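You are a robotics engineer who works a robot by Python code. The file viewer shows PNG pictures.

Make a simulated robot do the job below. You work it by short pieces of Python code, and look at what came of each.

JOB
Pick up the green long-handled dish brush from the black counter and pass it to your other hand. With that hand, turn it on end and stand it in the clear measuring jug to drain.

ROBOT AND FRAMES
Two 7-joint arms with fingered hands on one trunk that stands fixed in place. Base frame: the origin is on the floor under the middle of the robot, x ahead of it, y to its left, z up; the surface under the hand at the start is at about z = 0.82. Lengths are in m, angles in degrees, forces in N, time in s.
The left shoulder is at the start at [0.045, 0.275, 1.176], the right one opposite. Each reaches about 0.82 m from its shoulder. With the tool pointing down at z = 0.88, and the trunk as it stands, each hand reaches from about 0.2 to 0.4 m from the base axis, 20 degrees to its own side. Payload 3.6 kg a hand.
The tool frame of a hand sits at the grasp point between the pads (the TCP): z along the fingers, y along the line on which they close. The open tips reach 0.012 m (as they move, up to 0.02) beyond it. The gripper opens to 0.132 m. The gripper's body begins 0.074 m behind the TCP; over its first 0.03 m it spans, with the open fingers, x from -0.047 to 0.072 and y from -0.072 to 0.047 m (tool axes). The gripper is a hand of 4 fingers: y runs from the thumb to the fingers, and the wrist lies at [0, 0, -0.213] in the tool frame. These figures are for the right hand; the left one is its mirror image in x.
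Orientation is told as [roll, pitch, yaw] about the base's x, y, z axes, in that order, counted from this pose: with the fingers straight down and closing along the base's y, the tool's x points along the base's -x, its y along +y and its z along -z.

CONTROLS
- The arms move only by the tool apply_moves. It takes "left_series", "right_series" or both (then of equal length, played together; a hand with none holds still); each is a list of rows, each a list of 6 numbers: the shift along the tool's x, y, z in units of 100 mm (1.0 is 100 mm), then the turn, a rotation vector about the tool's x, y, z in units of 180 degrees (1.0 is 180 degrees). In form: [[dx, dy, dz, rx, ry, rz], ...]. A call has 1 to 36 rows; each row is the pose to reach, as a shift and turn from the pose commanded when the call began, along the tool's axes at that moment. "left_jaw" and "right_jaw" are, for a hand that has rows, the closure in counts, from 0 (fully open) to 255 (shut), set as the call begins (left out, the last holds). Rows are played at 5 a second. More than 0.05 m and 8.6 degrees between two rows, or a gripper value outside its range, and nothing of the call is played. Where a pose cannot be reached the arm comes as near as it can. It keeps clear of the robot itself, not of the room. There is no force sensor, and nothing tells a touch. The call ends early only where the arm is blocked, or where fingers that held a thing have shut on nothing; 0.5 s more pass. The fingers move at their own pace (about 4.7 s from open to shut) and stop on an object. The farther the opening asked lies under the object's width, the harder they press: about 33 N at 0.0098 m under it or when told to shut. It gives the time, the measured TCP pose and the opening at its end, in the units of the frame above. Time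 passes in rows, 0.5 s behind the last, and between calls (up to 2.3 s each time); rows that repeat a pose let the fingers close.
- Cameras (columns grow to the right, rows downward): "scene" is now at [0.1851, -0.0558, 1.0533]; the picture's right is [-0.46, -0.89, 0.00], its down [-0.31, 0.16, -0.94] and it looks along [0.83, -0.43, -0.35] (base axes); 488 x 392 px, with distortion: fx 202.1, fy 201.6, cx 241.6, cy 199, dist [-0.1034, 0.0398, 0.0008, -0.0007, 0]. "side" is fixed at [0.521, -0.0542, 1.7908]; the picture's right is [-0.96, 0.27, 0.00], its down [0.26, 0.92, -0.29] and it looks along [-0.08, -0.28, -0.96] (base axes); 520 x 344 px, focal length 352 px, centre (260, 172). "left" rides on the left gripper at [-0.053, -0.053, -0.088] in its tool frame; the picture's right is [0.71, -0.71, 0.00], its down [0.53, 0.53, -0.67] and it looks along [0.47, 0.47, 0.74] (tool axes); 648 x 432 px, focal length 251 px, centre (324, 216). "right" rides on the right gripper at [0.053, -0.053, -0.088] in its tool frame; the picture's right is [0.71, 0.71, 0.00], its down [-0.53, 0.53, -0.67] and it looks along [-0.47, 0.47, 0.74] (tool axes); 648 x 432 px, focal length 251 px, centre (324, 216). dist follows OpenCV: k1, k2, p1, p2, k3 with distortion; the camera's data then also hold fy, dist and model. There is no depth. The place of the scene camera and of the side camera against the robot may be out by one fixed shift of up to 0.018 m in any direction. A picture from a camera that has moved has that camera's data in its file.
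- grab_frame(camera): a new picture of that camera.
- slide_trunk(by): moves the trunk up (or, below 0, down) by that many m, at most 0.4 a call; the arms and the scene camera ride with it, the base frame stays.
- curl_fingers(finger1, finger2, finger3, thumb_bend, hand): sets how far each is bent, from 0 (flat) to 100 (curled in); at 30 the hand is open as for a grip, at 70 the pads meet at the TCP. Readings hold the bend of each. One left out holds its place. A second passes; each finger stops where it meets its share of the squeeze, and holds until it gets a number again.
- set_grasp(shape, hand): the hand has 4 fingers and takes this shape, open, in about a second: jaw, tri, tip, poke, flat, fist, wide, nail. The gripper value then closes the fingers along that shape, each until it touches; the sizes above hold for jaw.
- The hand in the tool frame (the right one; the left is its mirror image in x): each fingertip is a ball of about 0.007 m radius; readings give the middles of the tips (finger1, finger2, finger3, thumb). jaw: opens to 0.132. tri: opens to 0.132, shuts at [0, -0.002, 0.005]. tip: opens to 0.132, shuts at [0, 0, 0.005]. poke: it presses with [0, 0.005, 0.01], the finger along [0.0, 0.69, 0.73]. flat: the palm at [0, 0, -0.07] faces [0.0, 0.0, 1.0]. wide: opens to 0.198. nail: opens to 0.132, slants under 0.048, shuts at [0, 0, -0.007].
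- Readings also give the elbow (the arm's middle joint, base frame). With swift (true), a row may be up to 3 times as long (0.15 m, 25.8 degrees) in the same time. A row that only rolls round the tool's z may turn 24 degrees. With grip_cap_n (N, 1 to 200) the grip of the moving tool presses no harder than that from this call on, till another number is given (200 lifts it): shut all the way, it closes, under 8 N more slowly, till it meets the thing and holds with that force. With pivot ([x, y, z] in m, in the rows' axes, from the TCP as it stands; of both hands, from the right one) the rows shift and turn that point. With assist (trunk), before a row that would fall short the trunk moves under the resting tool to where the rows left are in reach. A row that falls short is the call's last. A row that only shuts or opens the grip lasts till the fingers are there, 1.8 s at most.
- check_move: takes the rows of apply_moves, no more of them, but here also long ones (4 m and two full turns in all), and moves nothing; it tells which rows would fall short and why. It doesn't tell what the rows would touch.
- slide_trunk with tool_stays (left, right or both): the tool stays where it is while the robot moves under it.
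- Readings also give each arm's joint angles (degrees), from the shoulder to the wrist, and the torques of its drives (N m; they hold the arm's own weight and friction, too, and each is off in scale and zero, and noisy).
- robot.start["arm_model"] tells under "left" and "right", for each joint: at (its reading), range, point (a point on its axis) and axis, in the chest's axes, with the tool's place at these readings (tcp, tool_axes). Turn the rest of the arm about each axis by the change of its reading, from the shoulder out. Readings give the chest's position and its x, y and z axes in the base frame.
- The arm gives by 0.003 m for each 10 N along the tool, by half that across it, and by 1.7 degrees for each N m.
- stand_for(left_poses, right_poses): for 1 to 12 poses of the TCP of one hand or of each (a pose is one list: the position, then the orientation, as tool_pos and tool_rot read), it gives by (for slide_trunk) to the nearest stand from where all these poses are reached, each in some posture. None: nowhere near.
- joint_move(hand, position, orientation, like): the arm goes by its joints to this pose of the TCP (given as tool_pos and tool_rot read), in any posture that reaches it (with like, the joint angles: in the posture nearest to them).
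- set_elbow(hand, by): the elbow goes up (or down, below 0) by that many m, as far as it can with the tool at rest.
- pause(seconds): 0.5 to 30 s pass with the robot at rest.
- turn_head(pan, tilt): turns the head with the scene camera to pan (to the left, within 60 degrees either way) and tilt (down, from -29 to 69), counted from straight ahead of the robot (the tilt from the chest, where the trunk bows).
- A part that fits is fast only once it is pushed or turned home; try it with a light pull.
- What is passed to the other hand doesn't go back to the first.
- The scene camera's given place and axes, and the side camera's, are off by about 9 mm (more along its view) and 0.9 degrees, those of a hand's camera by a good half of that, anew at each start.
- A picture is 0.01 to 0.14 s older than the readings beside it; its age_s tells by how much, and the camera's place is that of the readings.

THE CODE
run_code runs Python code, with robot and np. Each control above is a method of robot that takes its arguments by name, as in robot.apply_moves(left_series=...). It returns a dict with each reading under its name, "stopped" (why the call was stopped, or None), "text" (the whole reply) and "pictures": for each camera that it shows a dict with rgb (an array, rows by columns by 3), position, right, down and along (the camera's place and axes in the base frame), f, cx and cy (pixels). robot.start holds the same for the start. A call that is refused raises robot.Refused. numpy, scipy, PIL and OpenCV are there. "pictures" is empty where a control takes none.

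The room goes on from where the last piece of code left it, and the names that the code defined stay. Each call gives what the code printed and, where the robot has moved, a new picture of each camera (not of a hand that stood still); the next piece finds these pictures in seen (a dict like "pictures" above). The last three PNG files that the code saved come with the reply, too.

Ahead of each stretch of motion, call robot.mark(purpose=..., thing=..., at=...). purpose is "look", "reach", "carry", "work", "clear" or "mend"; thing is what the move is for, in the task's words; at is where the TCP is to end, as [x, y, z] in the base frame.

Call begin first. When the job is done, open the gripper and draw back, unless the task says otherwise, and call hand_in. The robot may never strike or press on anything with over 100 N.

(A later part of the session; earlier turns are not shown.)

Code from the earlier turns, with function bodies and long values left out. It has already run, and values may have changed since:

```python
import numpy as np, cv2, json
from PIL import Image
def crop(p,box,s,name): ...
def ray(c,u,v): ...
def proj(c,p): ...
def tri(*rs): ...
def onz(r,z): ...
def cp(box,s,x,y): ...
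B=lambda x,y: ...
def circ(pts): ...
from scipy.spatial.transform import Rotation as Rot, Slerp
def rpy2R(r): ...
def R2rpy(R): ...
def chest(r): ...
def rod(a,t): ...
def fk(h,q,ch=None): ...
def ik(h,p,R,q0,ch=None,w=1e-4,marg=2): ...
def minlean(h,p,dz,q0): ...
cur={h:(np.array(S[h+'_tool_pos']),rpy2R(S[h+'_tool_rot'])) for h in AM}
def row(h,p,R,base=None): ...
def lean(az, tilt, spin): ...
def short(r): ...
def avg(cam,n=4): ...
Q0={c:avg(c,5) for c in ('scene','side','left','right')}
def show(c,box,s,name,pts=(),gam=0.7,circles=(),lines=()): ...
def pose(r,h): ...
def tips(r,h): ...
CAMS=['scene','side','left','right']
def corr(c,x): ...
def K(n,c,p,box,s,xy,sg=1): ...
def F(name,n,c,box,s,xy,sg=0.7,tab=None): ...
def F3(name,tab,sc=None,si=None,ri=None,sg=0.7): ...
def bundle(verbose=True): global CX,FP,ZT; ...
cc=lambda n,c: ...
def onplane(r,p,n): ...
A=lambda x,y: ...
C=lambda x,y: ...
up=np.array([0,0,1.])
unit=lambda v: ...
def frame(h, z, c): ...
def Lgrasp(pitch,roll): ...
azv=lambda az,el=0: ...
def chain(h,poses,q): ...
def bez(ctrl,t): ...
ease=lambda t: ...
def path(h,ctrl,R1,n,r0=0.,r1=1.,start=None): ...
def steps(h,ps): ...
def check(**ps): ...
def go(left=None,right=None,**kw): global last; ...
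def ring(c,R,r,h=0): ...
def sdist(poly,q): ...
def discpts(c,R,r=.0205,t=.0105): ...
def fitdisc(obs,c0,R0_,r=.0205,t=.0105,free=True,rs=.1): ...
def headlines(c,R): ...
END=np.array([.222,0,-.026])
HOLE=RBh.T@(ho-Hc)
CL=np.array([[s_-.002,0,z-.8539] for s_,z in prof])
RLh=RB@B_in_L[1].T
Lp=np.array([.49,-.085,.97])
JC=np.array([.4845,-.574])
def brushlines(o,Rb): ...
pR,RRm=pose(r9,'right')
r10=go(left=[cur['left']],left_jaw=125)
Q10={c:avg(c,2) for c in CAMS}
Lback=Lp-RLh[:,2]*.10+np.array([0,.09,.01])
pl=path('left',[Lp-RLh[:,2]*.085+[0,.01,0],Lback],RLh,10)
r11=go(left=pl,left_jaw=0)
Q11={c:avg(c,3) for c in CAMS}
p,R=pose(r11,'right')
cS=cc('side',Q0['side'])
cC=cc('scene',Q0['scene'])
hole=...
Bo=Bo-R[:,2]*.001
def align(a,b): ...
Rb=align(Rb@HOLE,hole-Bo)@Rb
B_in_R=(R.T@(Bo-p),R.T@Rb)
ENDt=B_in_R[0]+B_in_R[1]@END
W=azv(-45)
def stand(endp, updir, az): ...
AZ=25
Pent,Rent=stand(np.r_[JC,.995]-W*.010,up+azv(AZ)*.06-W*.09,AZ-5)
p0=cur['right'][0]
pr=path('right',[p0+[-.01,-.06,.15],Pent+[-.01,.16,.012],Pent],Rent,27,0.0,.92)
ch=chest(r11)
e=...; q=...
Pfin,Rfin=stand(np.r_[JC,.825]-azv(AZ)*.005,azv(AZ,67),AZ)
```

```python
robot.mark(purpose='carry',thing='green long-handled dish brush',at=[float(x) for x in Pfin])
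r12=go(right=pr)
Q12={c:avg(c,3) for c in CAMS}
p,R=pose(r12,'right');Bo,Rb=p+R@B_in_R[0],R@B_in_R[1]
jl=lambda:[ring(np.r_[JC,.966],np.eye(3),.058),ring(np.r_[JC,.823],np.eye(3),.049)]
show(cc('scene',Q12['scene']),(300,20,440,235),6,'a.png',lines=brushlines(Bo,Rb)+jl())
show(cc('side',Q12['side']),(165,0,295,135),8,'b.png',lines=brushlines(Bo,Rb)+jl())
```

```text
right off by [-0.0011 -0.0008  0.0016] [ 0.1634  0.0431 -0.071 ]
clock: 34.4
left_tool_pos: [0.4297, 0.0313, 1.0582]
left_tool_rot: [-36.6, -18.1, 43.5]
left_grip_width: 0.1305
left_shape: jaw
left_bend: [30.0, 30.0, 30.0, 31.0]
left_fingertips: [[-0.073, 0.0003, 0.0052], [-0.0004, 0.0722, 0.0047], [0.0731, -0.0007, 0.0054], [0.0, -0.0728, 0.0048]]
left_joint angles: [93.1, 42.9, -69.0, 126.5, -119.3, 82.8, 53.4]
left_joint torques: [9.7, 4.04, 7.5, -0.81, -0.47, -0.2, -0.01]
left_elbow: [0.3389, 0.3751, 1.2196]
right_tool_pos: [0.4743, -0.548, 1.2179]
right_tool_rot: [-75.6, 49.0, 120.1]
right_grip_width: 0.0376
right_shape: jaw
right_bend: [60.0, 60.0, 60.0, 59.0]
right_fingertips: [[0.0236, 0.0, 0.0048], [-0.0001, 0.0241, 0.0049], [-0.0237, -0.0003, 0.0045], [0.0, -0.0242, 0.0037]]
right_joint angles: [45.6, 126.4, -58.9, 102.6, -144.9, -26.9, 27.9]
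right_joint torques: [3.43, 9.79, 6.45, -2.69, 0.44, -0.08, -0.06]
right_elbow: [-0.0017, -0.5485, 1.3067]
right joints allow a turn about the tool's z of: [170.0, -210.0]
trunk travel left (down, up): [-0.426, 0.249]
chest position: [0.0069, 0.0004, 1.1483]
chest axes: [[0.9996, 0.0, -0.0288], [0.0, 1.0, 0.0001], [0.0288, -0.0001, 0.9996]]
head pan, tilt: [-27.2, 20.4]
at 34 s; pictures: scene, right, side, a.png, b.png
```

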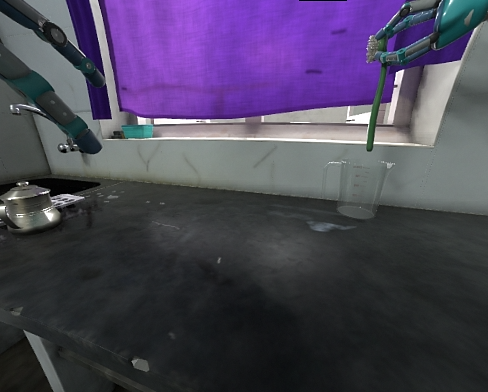

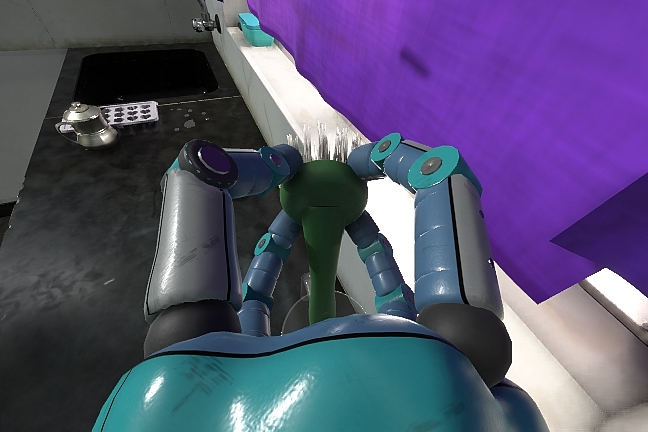

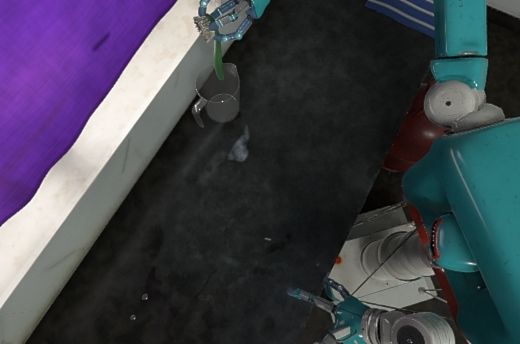

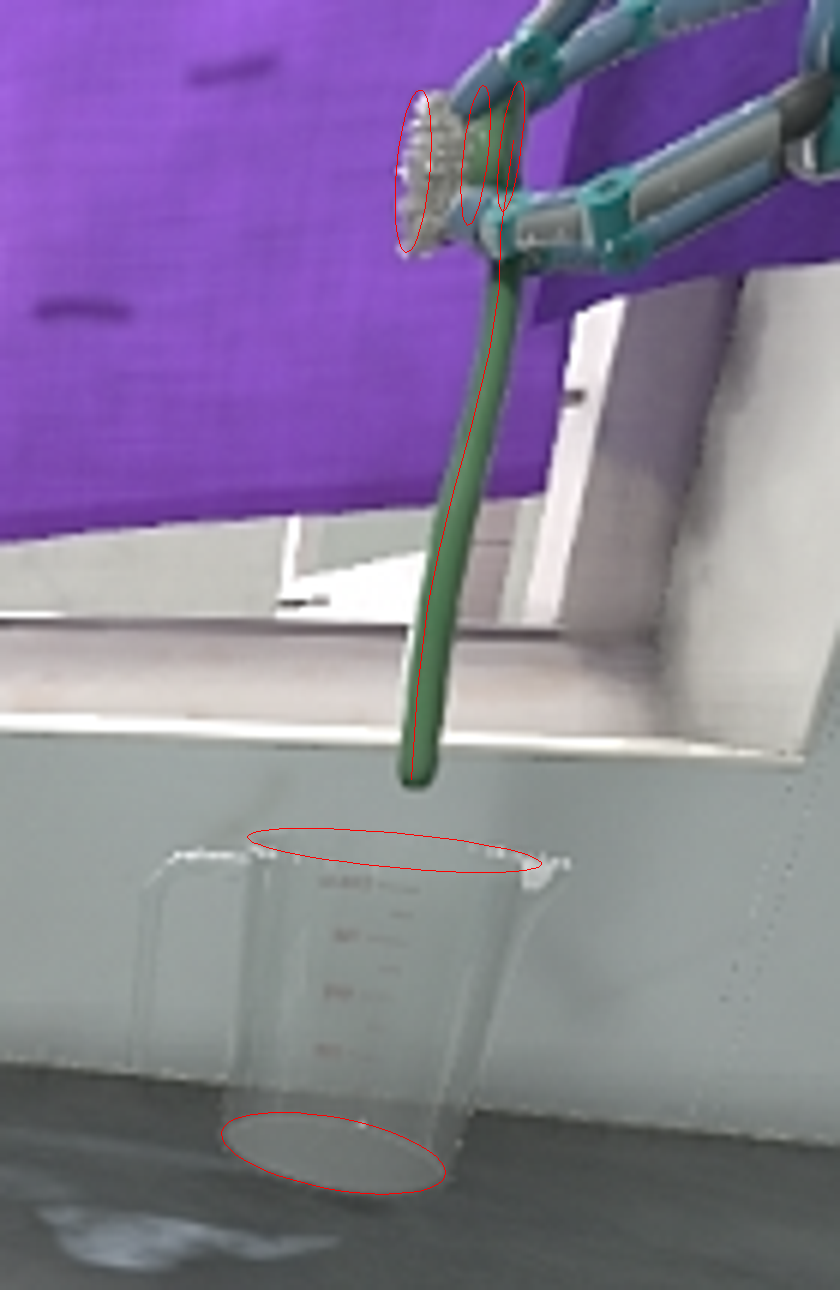

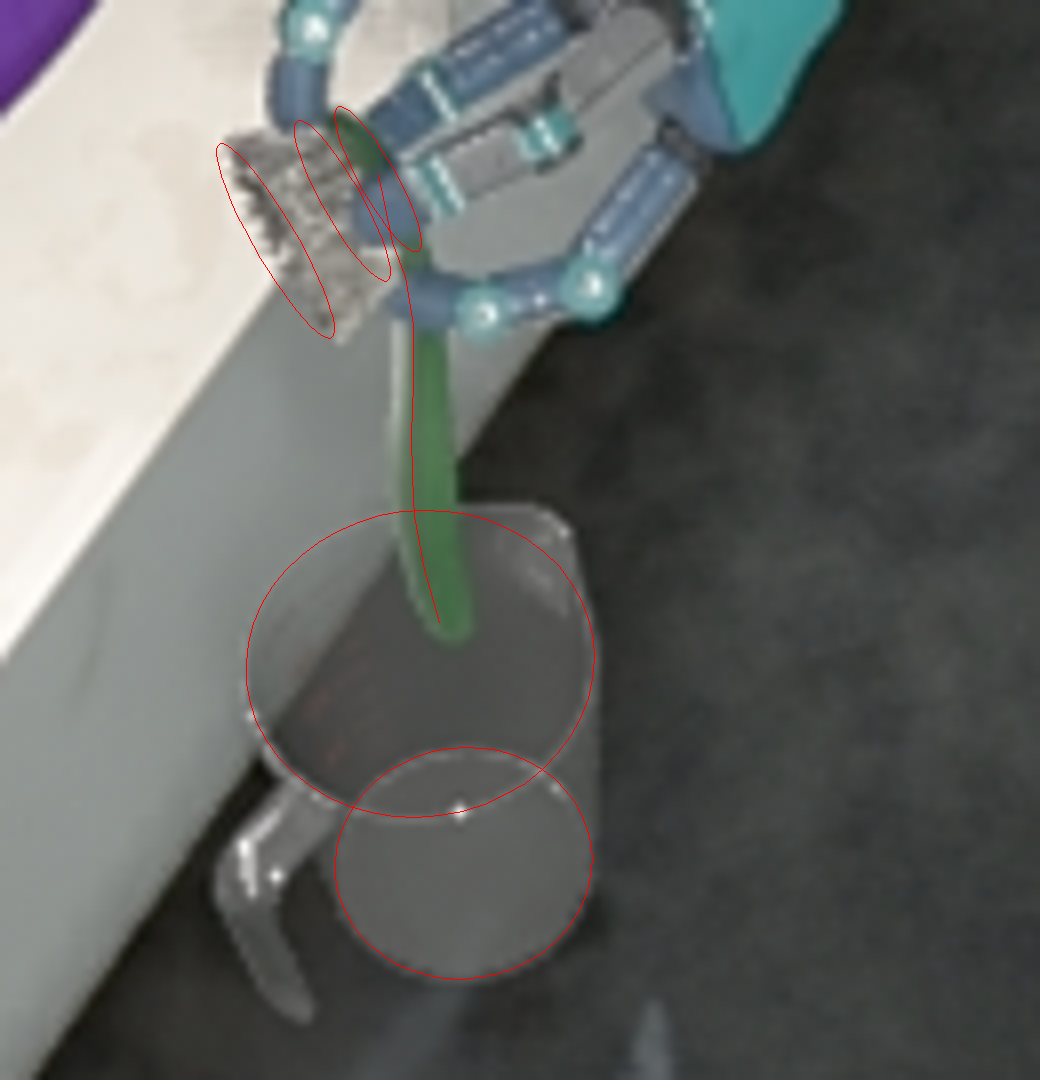

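```python
cC=cc('scene',Q12['scene']);cS=cc('side',Q12['side']);cR=cc('right',Q12['right'])
e3,er=tri(ray(cC,*cp((300,20),6,416,789)),ray(cS,*cp((165,0),8,449,635)));print(e3,er,'model',Bo+Rb@END,np.linalg.norm(e3-Bo),np.linalg.norm(END))
print('curtain corner',tri(ray(cC,*cp((300,20),6,533,323)),ray(cR,550,240)))
Rb=align(Rb@END,e3-Bo)@Rb;END=unit(END)*0.2262
B_in_R=(R.T@(Bo-p),R.T@Rb);ENDt=B_in_R[0]+B_in_R[1]@END
ss=np.linspace(.02,.222,200);CLd=np.c_[ss,0*ss,np.interp(ss,CL[:,0],CL[:,2])]
def rimgap(p,R):
    Wd=p+R@B_in_R[0]+CLd@(R@B_in_R[1]).T
    d=np.hypot(np.linalg.norm(Wd[:,:2]-JC,axis=1)-.0575,Wd[:,2]-.966)-np.interp(ss,[.02,.07,.16,.22],[.0065,.0065,.009,.007]);i=d.argmin();return round(d[i],4),round(ss[i],3)
for el in (64,65,66,67,68):
    Pfin,Rfin=stand(np.r_[JC,.8255]-azv(AZ)*.003,azv(AZ,el),AZ);print(el,rimgap(Pfin,Rfin),Pfin)
show(cR,(260,250,390,345),8,'a.png',lines=jl())
show(cC,(315,150,405,230),11,'b.png',lines=jl())
```

```text
[ 0.4733 -0.565   0.9928] [0.0012, 0.0012] model [ 0.4762 -0.5671  0.9965] 0.2270467537958956 0.22351733713517616
curtain corner (array([ 0.5232, -0.6775,  1.1921]), [0.0014, 0.0014])
64 (np.float64(-0.0052), np.float64(0.073)) [ 0.5711 -0.5336  1.0277]
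65 (np.float64(-0.0052), np.float64(0.074)) [ 0.5679 -0.5351  1.0294]
66 (np.float64(-0.0026), np.float64(0.074)) [ 0.5647 -0.5366  1.031 ]
67 (np.float64(0.0), np.float64(0.074)) [ 0.5614 -0.5381  1.0326]
68 (np.float64(0.0027), np.float64(0.074)) [ 0.5581 -0.5397  1.0341]
at 34 s; pictures: a.png, b.png
```

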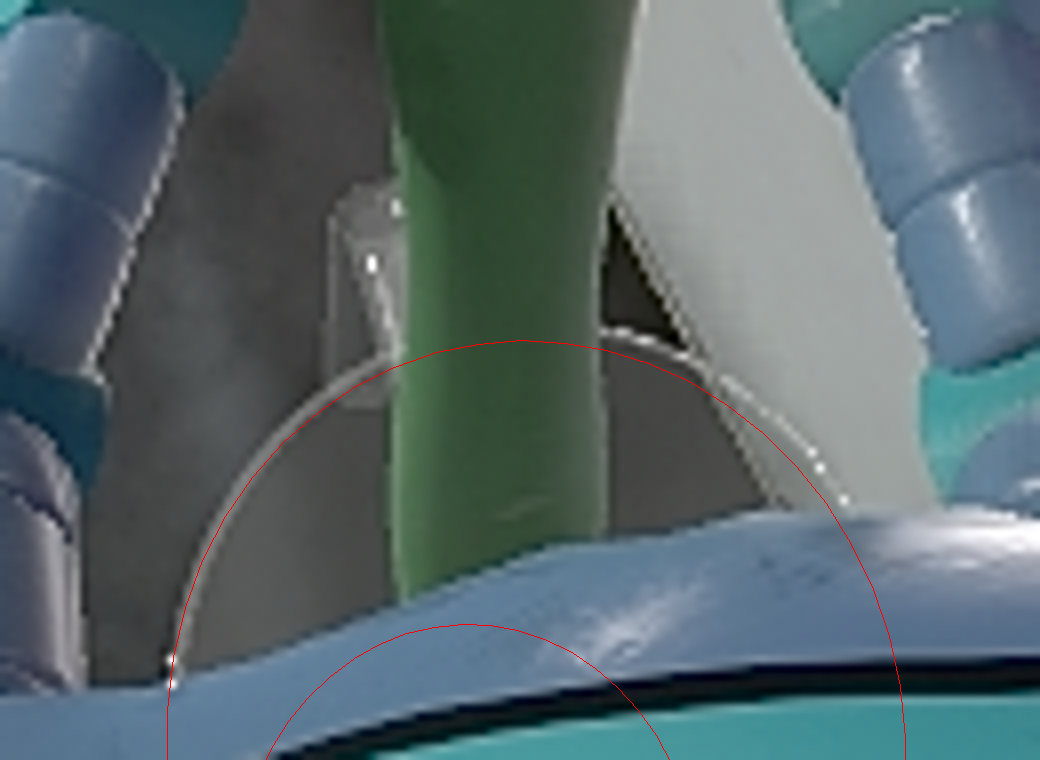

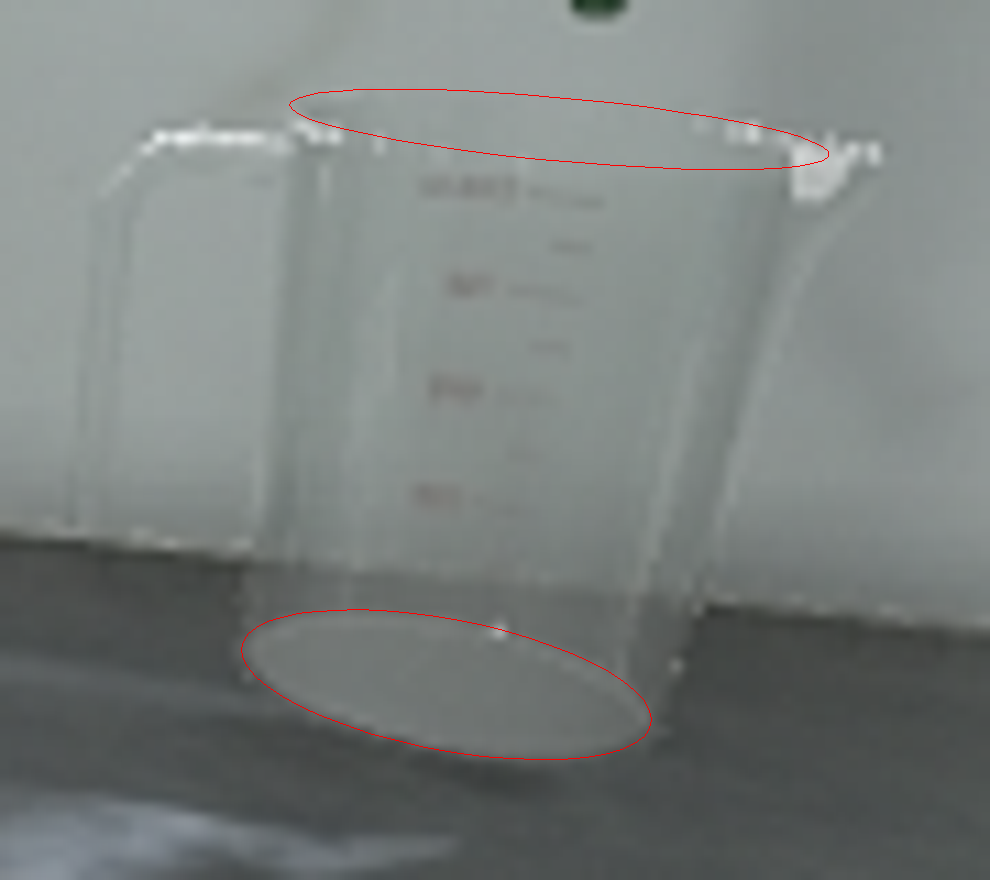

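```python
e0=cur['right'][0]+cur['right'][1]@ENDt
e1=np.r_[JC,.8245]-azv(AZ)*.002
Pfin,Rfin=stand(e1,azv(AZ,67.5),AZ)
sl=Slerp([0,1],Rot.from_matrix([cur['right'][1],Rfin]));pr=[];n=18
for i in range(1,n+1):
    u=i/n;a=1-(1-ease(u))**1.25;R_=sl(ease((u-.1)/.9)).as_matrix();pr.append((e0+(e1-e0)*a-R_@ENDt,R_))
print([rimgap(*x)[0] for x in pr]);t=check(right=pr);print(steps('right',pr),t)
assert t.startswith('every')
robot.mark(purpose='carry',thing='green long-handled dish brush',at=[float(x) for x in Pfin])
r13=go(right=pr)
Q13={c:avg(c,3) for c in ('scene','side','right')}
p,R=pose(r13,'right');Bo,Rb=p+R@B_in_R[0],R@B_in_R[1];print('end',p+R@ENDt,rimgap(p,R))
show(cc('scene',Q13['scene']),(305,100,420,230),9,'a.png',pts=[p+R@ENDt])
show(cc('side',Q13['side']),(165,35,285,145),9,'b.png',pts=[p+R@ENDt])
show(cc('right',Q13['right']),(220,110,430,340),5,'c.png',lines=jl()[:1])
```

```text
[np.float64(0.0446), np.float64(0.0426), np.float64(0.0402), np.float64(0.0388), np.float64(0.0392), np.float64(0.0396), np.float64(0.039), np.float64(0.0369), np.float64(0.0341), np.float64(0.0304), np.float64(0.0258), np.float64(0.0207), np.float64(0.0156), np.float64(0.0105), np.float64(0.006), np.float64(0.0027), np.float64(0.0007), np.float64(0.0001)]
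(np.float64(0.01864655336088018), np.float64(2.085591215808951)) every row is in reach
right fingertips at the last pose, as now bent (base frame): [[0.579, -0.548, 1.046], [0.564, -0.556, 1.016], [0.549, -0.525, 1.016], [0.564, -0.518, 1.046]]
right off by [-0.0024  0.0001  0.0011] [ 0.0353 -0.0872 -0.3599]
clock: 39.5
left_tool_pos: [0.4299, 0.0313, 1.0581]
left_tool_rot: [-36.6, -18.1, 43.5]
left_grip_width: 0.1305
left_shape: jaw
left_bend: [30.0, 30.0, 30.0, 31.0]
left_fingertips: [[-0.073, 0.0003, 0.0052], [-0.0004, 0.0722, 0.0047], [0.0731, -0.0007, 0.0054], [0.0, -0.0728, 0.0048]]
left_joint angles: [93.1, 42.9, -69.1, 126.5, -119.4, 82.8, 53.4]
left_joint torques: [9.56, 4.04, 7.71, -0.79, -0.52, -0.2, -0.01]
left_elbow: [0.3389, 0.3751, 1.2196]
right_tool_pos: [0.5583, -0.5384, 1.0334]
right_tool_rot: [-50.2, 38.4, 142.0]
right_grip_width: 0.0377
right_shape: jaw
right_bend: [60.0, 60.0, 60.0, 59.0]
right_fingertips: [[0.0236, 0.0, 0.0041], [-0.0004, 0.0241, 0.0049], [-0.0237, -0.0003, 0.0045], [0.0, -0.0242, 0.0037]]
right_joint angles: [-57.8, 137.5, 13.5, 75.9, -128.0, -37.7, 22.3]
right_joint torques: [8.35, 2.44, 3.86, -3.71, 0.47, -0.2, -0.03]
right_elbow: [0.1663, -0.5156, 1.2924]
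right joints allow a turn about the tool's z of: [150.0, -200.0]
trunk travel left (down, up): [-0.426, 0.249]
chest position: [0.0071, 0.0004, 1.1487]
chest axes: [[0.9996, 0.0, -0.0289], [0.0, 1.0, 0.0001], [0.0289, -0.0001, 0.9996]]
head pan, tilt: [-27.2, 20.4]
end [ 0.4804 -0.5742  0.8254] (np.float64(0.0023), np.float64(0.074))
at 40 s; pictures: scene, right, side, a.png, b.png, c.png
```

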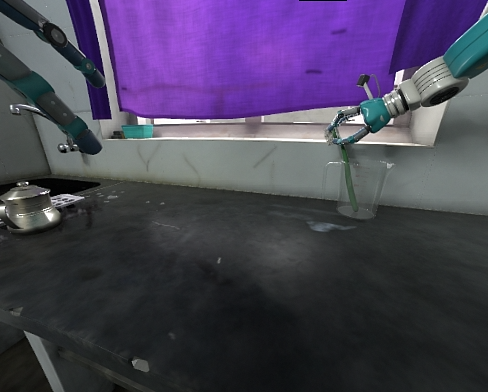

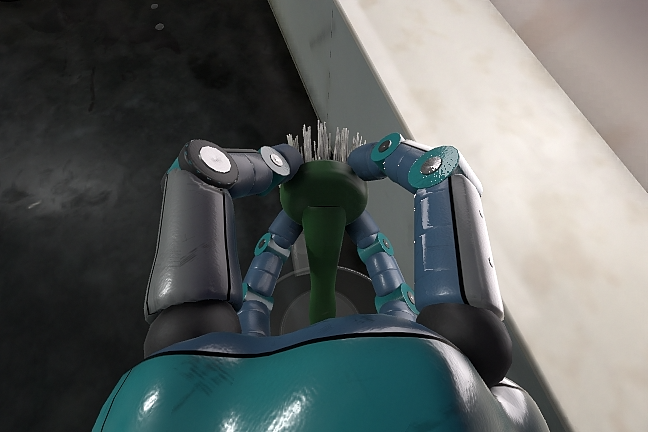

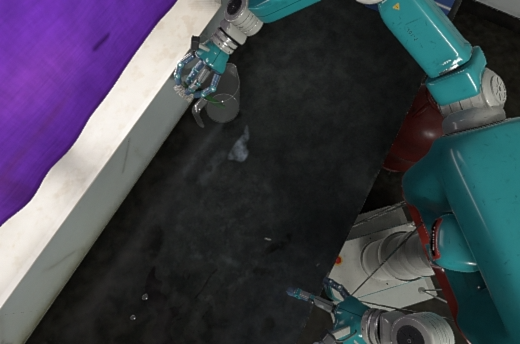

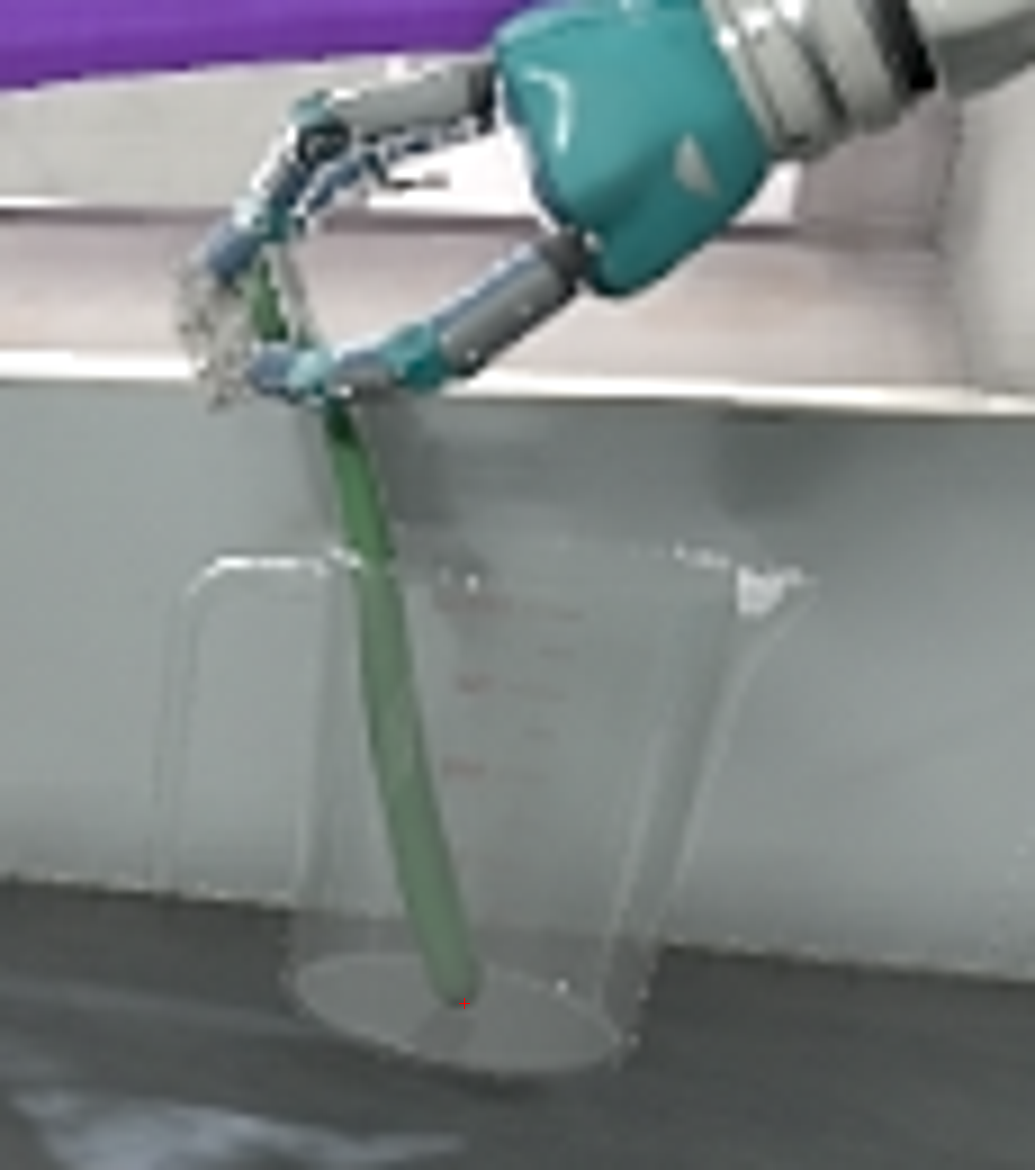

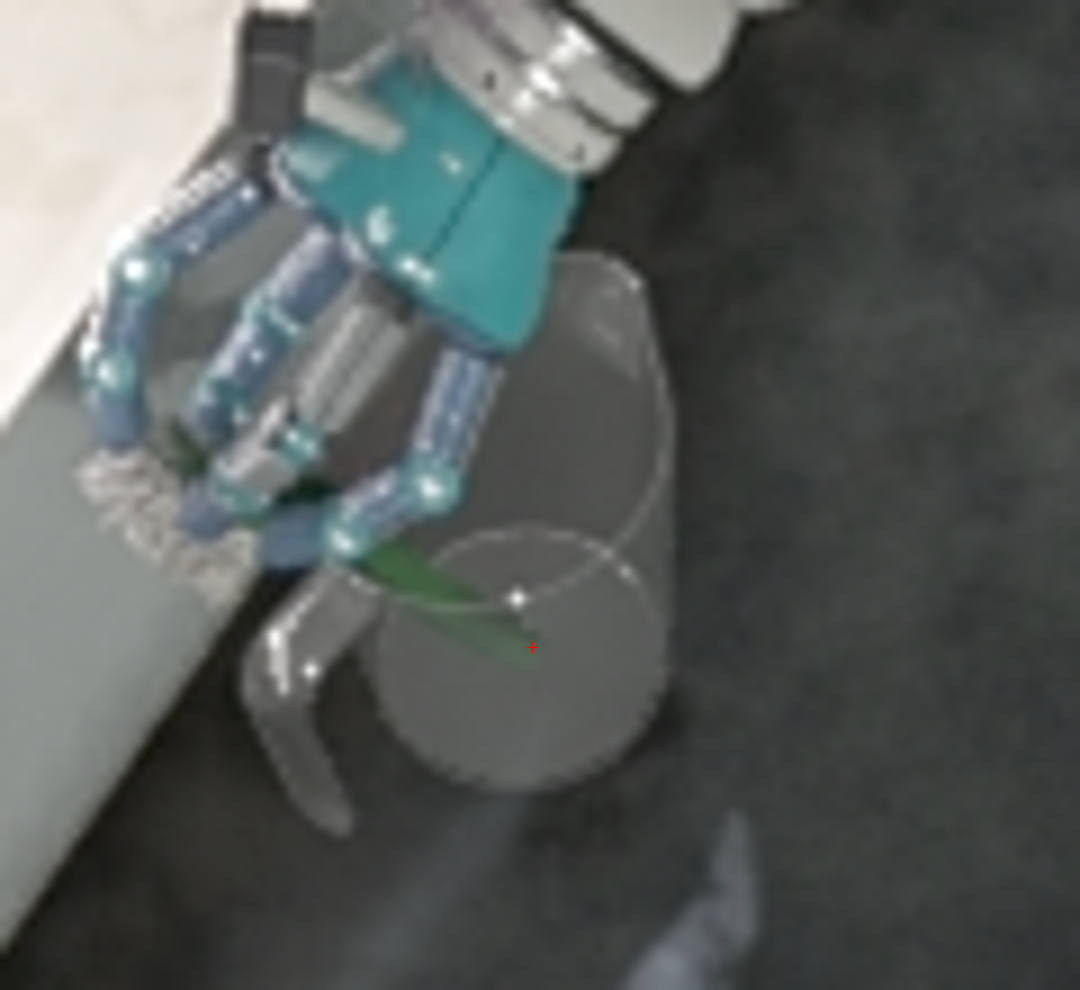

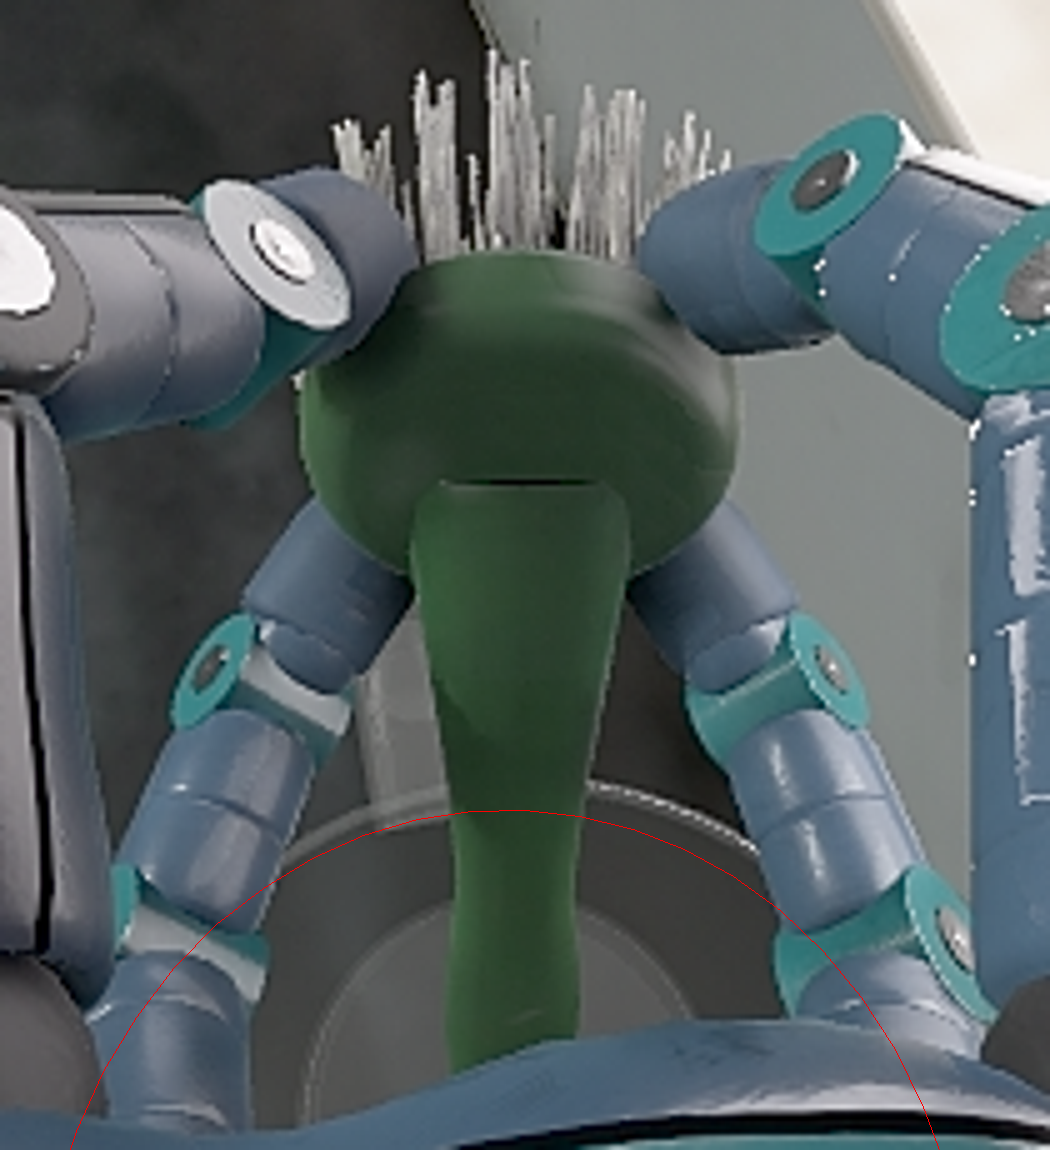

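```python
Rback=Pfin-Rfin[:,2]*.11-W*.10+[0,0,.02]
robot.mark(purpose='clear',thing='green long-handled dish brush',at=[float(x) for x in Rback])
r14=go(right=[cur['right']],right_jaw=112)
Q14={c:avg(c,3) for c in ('scene','side','right')}
show(cc('scene',Q14['scene']),(305,100,420,230),9,'a.png')
show(cc('side',Q14['side']),(165,35,285,145),9,'b.png')
pr=path('right',[Pfin-Rfin[:,2]*.085,Rback],Rfin,11);print(steps('right',pr),check(right=pr))
```

```text
right off by [-0.002  -0.0003  0.0007] [0.1576 0.0715 0.14  ]
clock: 40.9
left_tool_pos: [0.4299, 0.0313, 1.0581]
left_tool_rot: [-36.6, -18.1, 43.5]
left_grip_width: 0.1305
left_shape: jaw
left_bend: [30.0, 30.0, 30.0, 31.0]
left_fingertips: [[-0.073, 0.0003, 0.0052], [-0.0004, 0.0722, 0.0047], [0.0731, -0.0007, 0.0054], [0.0, -0.0728, 0.0048]]
left_joint angles: [93.1, 42.9, -69.1, 126.5, -119.4, 82.8, 53.4]
left_joint torques: [9.61, 4.44, 7.8, -1.03, -0.49, -0.24, -0.03]
left_elbow: [0.3389, 0.3751, 1.2196]
right_tool_pos: [0.5587, -0.5388, 1.033]
right_tool_rot: [-50.2, 38.2, 142.5]
right_grip_width: 0.0733
right_shape: jaw
right_bend: [48.0, 48.0, 48.0, 47.0]
right_fingertips: [[0.0425, -0.0006, 0.0044], [-0.0002, 0.0428, 0.005], [-0.0426, 0.0, 0.0049], [-0.0001, -0.043, 0.0046]]
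right_joint angles: [-58.5, 137.8, 13.6, 75.1, -128.1, -38.7, 22.5]
right_joint torques: [7.97, 3.04, 4.1, -4.05, 0.38, -0.22, -0.05]
right_elbow: [0.1678, -0.5147, 1.2936]
right joints allow a turn about the tool's z of: [150.0, -200.0]
trunk travel left (down, up): [-0.426, 0.249]
chest position: [0.007, 0.0004, 1.1487]
chest axes: [[0.9996, 0.0, -0.0289], [0.0, 1.0, 0.0001], [0.0289, -0.0001, 0.9996]]
head pan, tilt: [-27.2, 20.4]
(np.float64(0.02619745972318651), np.float64(2.2489917831974717e-15)) every row is in reach
right fingertips at the last pose, as now bent (base frame): [[0.434, -0.527, 1.133], [0.407, -0.541, 1.08], [0.381, -0.486, 1.079], [0.408, -0.472, 1.132]]
at 41 s; pictures: scene, right, side, a.png, b.png
```

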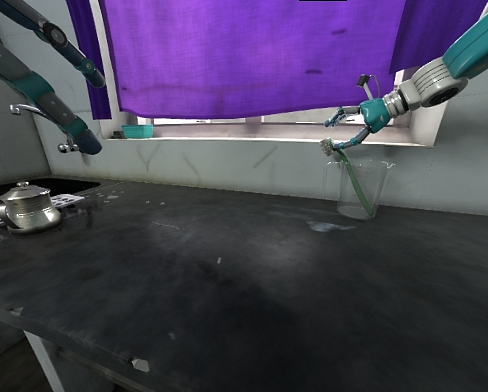

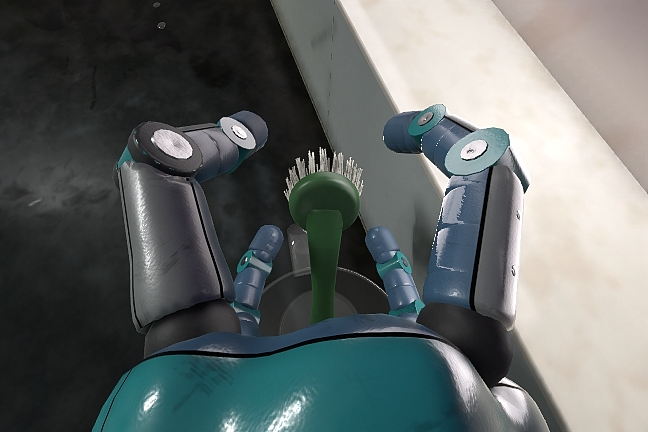

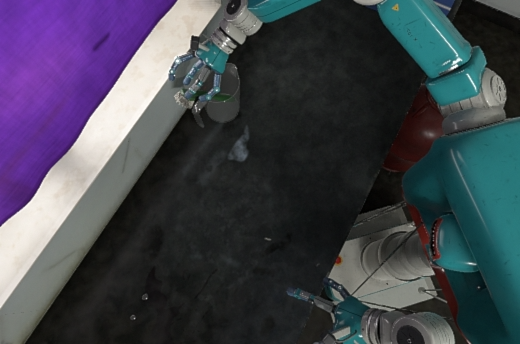

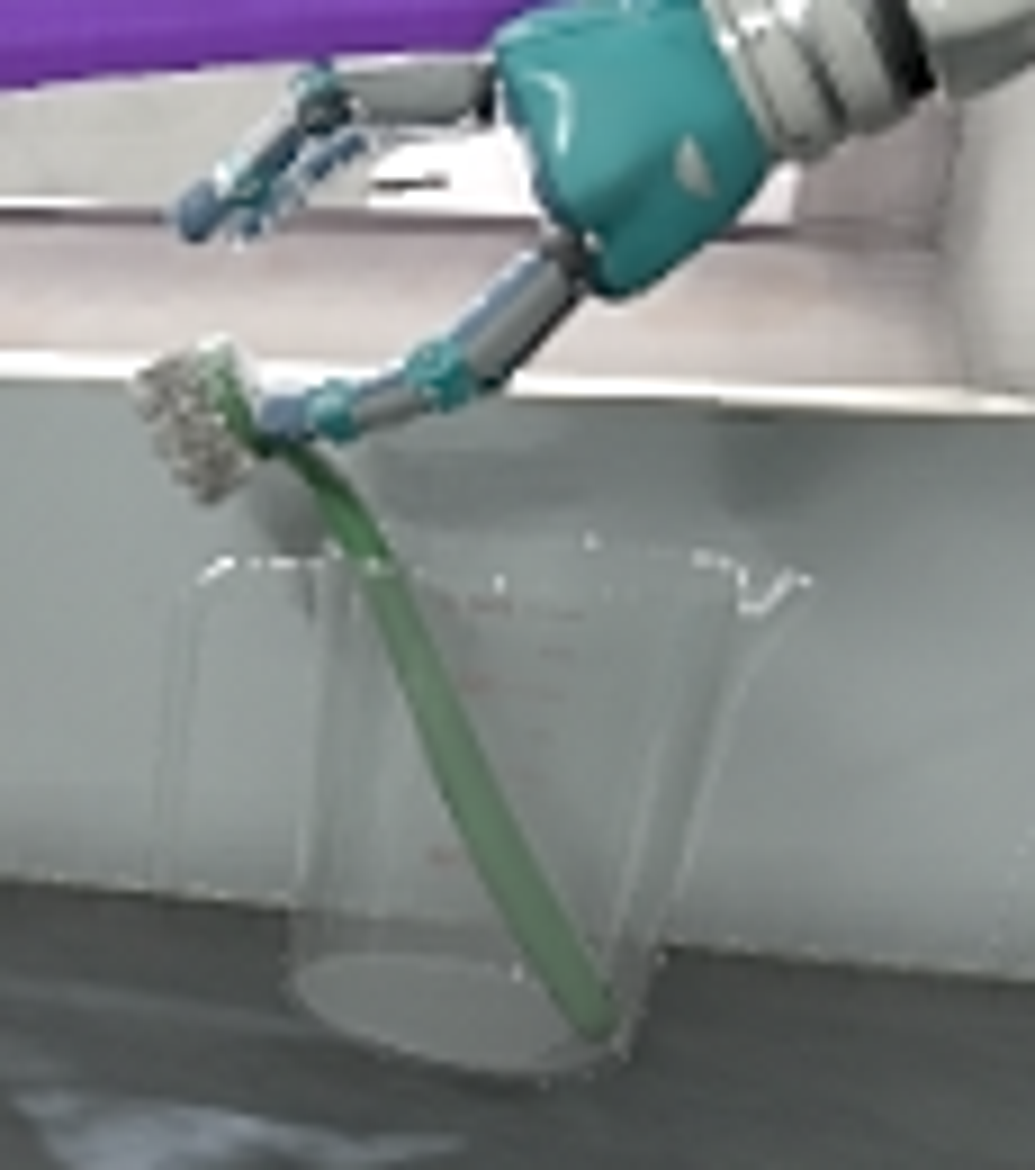

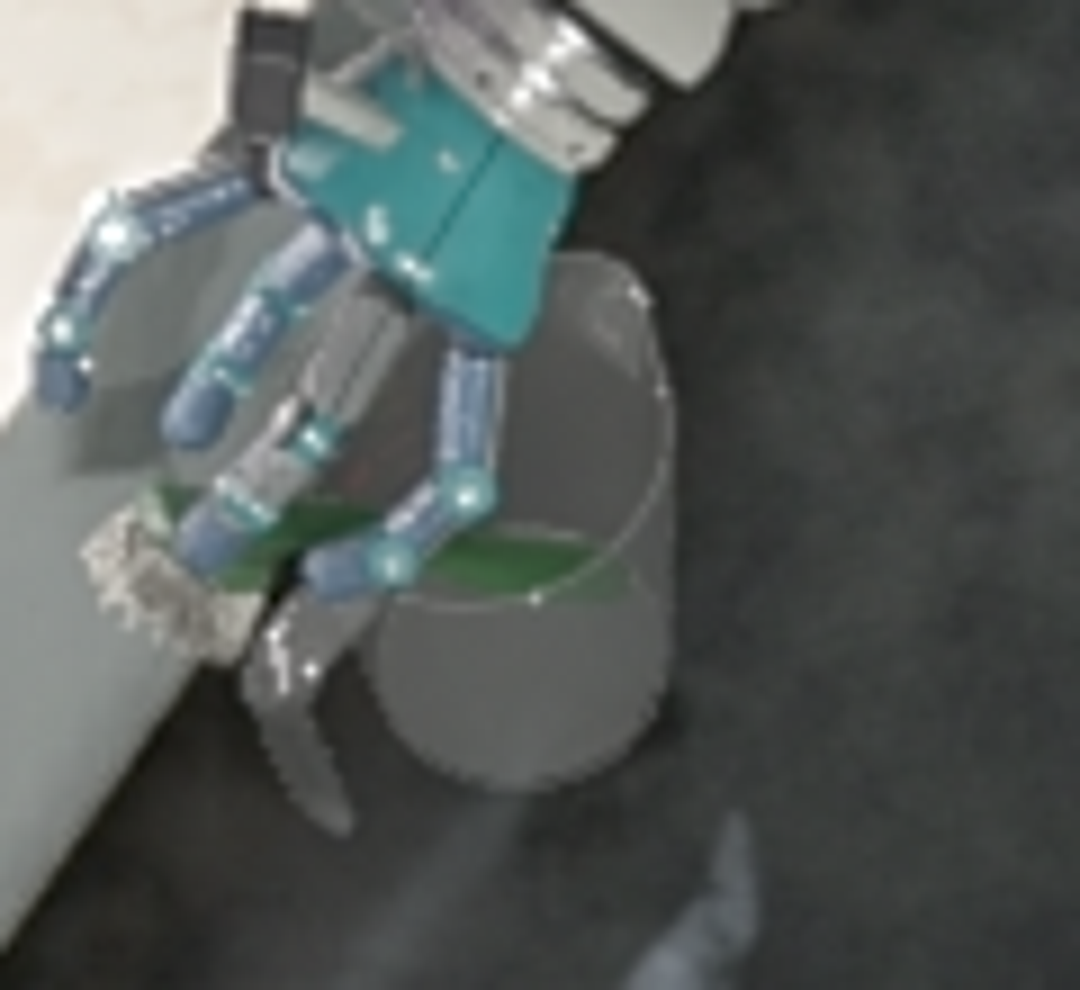

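```python
robot.mark(purpose='clear',thing='green long-handled dish brush',at=[float(x) for x in Rback])
r15=go(right=pr,right_jaw=0)
Q15={c:avg(c,3) for c in ('scene','side','right')}
show(cc('scene',Q15['scene']),(305,120,410,230),10,'a.png',lines=jl())
show(cc('side',Q15['side']),(165,50,260,135),11,'b.png',lines=jl())
```

```text
right off by [-0.0008 -0.0013 -0.    ] [ 0.0355 -0.0871 -0.0599]
clock: 43.4
left_tool_pos: [0.4297, 0.0314, 1.0582]
left_tool_rot: [-36.6, -18.1, 43.5]
left_grip_width: 0.1305
left_shape: jaw
left_bend: [30.0, 30.0, 30.0, 31.0]
left_fingertips: [[-0.073, 0.0003, 0.0052], [-0.0004, 0.0722, 0.0047], [0.0731, -0.0007, 0.0054], [0.0, -0.0728, 0.0048]]
left_joint angles: [93.1, 42.9, -69.0, 126.5, -119.3, 82.8, 53.4]
left_joint torques: [9.61, 4.7, 7.63, -0.8, -0.51, -0.25, 0.03]
left_elbow: [0.3389, 0.3751, 1.2196]
right_tool_pos: [0.403, -0.5092, 1.1076]
right_tool_rot: [-50.2, 38.4, 142.3]
right_grip_width: 0.1311
right_shape: jaw
right_bend: [30.0, 30.0, 30.0, 31.0]
right_fingertips: [[0.0731, 0.0002, 0.005], [0.0009, 0.0735, 0.0054], [-0.0728, 0.0001, 0.0054], [0.0001, -0.0735, 0.0051]]
right_joint angles: [12.4, 142.5, -50.3, 114.8, -131.3, -37.2, 16.6]
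right_joint torques: [2.36, 10.05, 4.54, -3.6, 0.4, -0.28, 0.01]
right_elbow: [0.0194, -0.489, 1.3852]
right joints allow a turn about the tool's z of: [160.0, -210.0]
trunk travel left (down, up): [-0.426, 0.249]
chest position: [0.0069, 0.0005, 1.1482]
chest axes: [[0.9996, 0.0, -0.0289], [0.0, 1.0, 0.0], [0.0289, 0.0, 0.9996]]
head pan, tilt: [-27.2, 20.4]
at 43 s; pictures: scene, right, side, a.png, b.png
```

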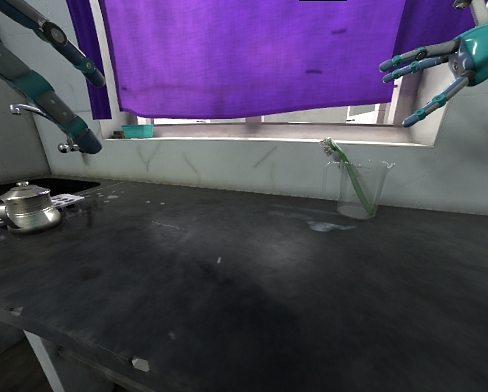

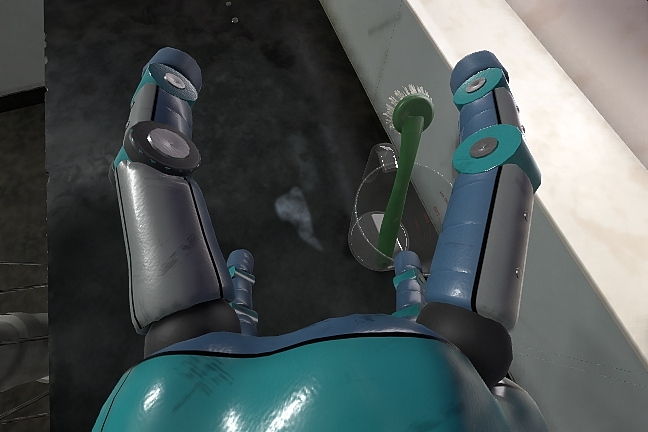

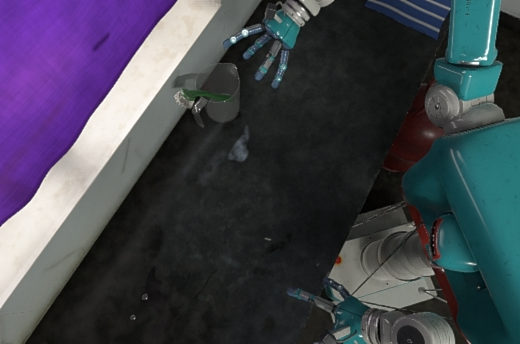

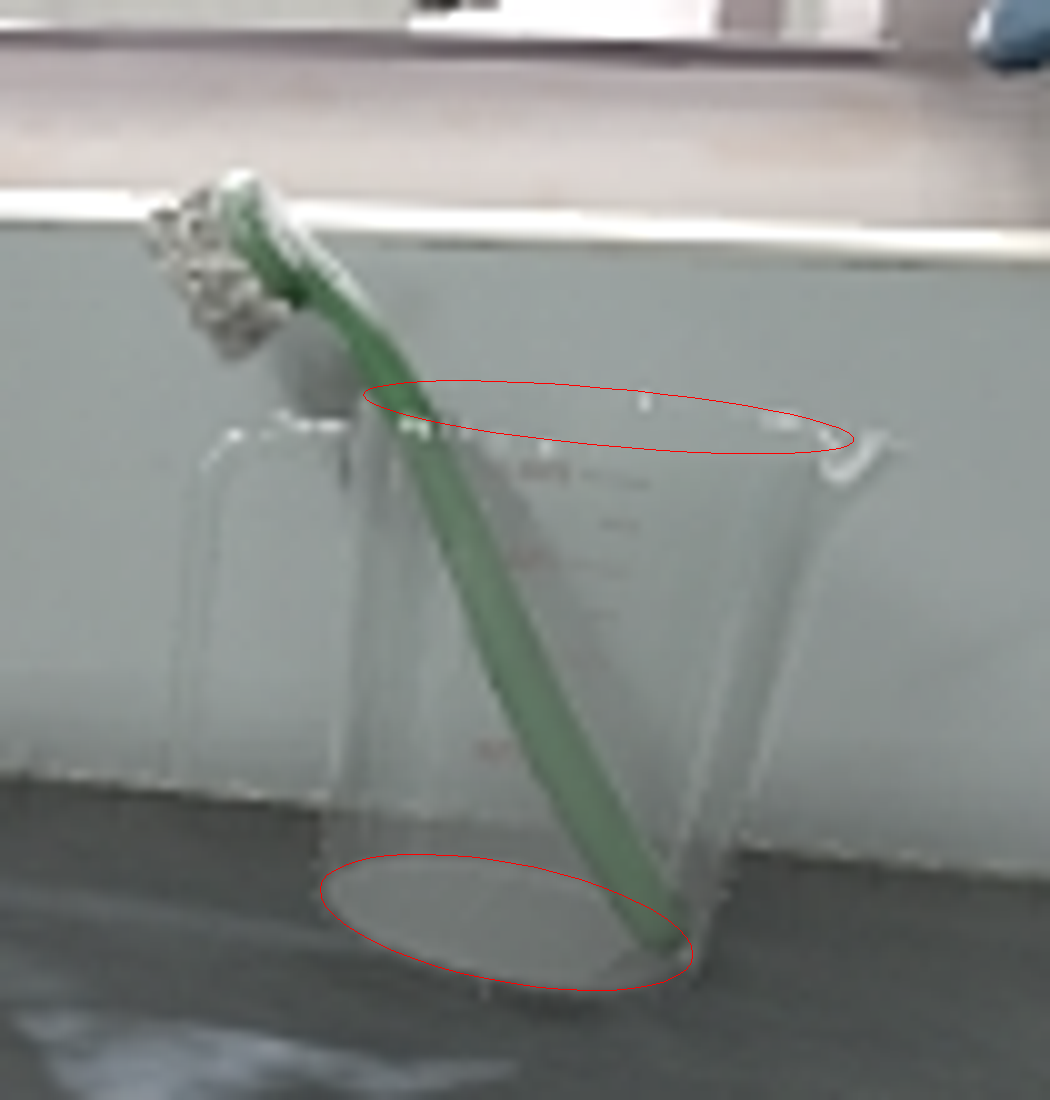

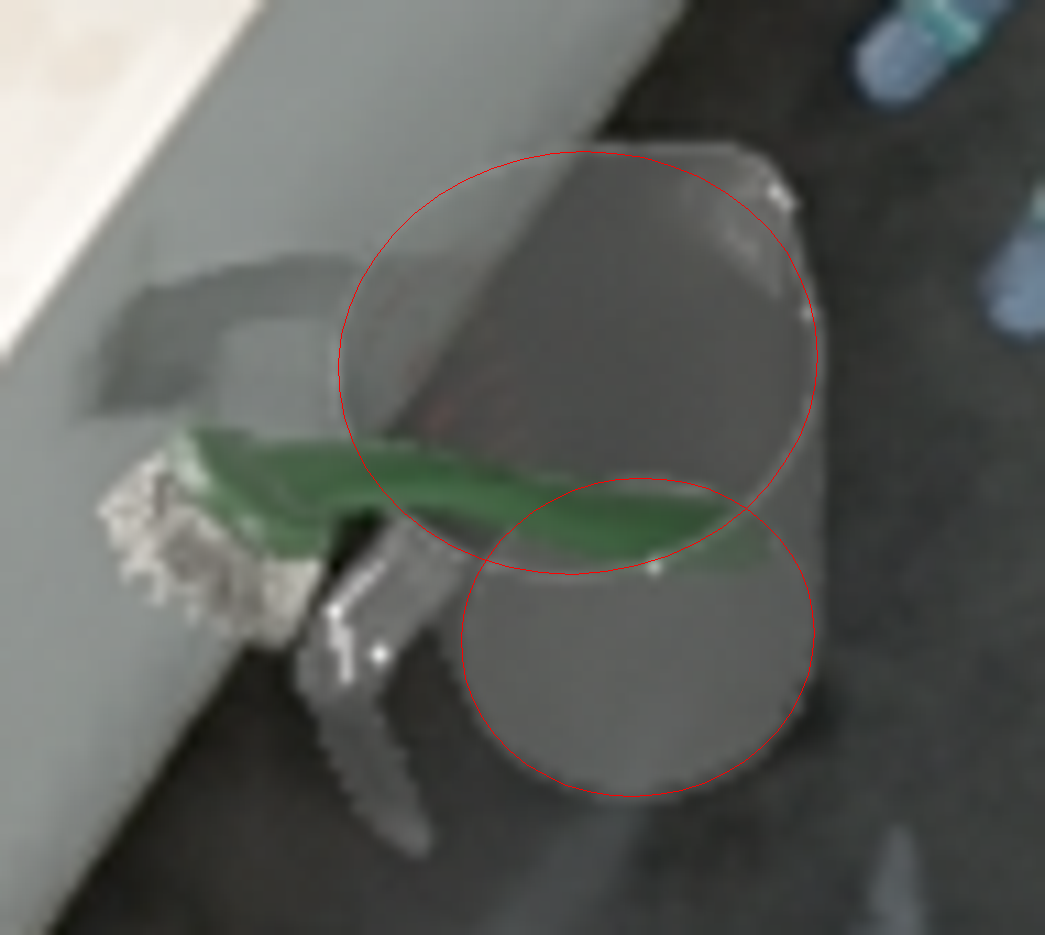

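```python
cC=cc('scene',Q15['scene']);cS=cc('side',Q15['side']);cR=cc('right',Q15['right'])
h3,e=tri(ray(cC,*cp((305,120),10,285,232)),ray(cS,*cp((165,50),11,255,487)),ray(cR,413,116));print('head',h3,e)
e3,e=tri(ray(cC,*cp((305,120),10,668,952)),ray(cS,*cp((165,50),11,778,552)));print('end',e3,e,'from jug axis',np.linalg.norm(e3[:2]-JC))
print('lean',np.degrees(np.arccos(unit(h3-e3)[2])),'length',np.linalg.norm(h3-e3))
a=show(Q0['scene'],(0,110,440,250),3,'a.png');b=show(Q15['scene'],(0,110,440,250),3,'a.png')
Image.fromarray(np.vstack([np.array(a),np.array(b)])).save('a.png')
```

```text
head [ 0.5637 -0.5374  1.0067] [0.0014, 0.0011, 0.0003]
end [ 0.4415 -0.5857  0.8267] [0.0009, 0.0009] from jug axis 0.04455665316802692
lean 36.141177724576536 length 0.22281534740135056
at 43 s; pictures: a.png
```

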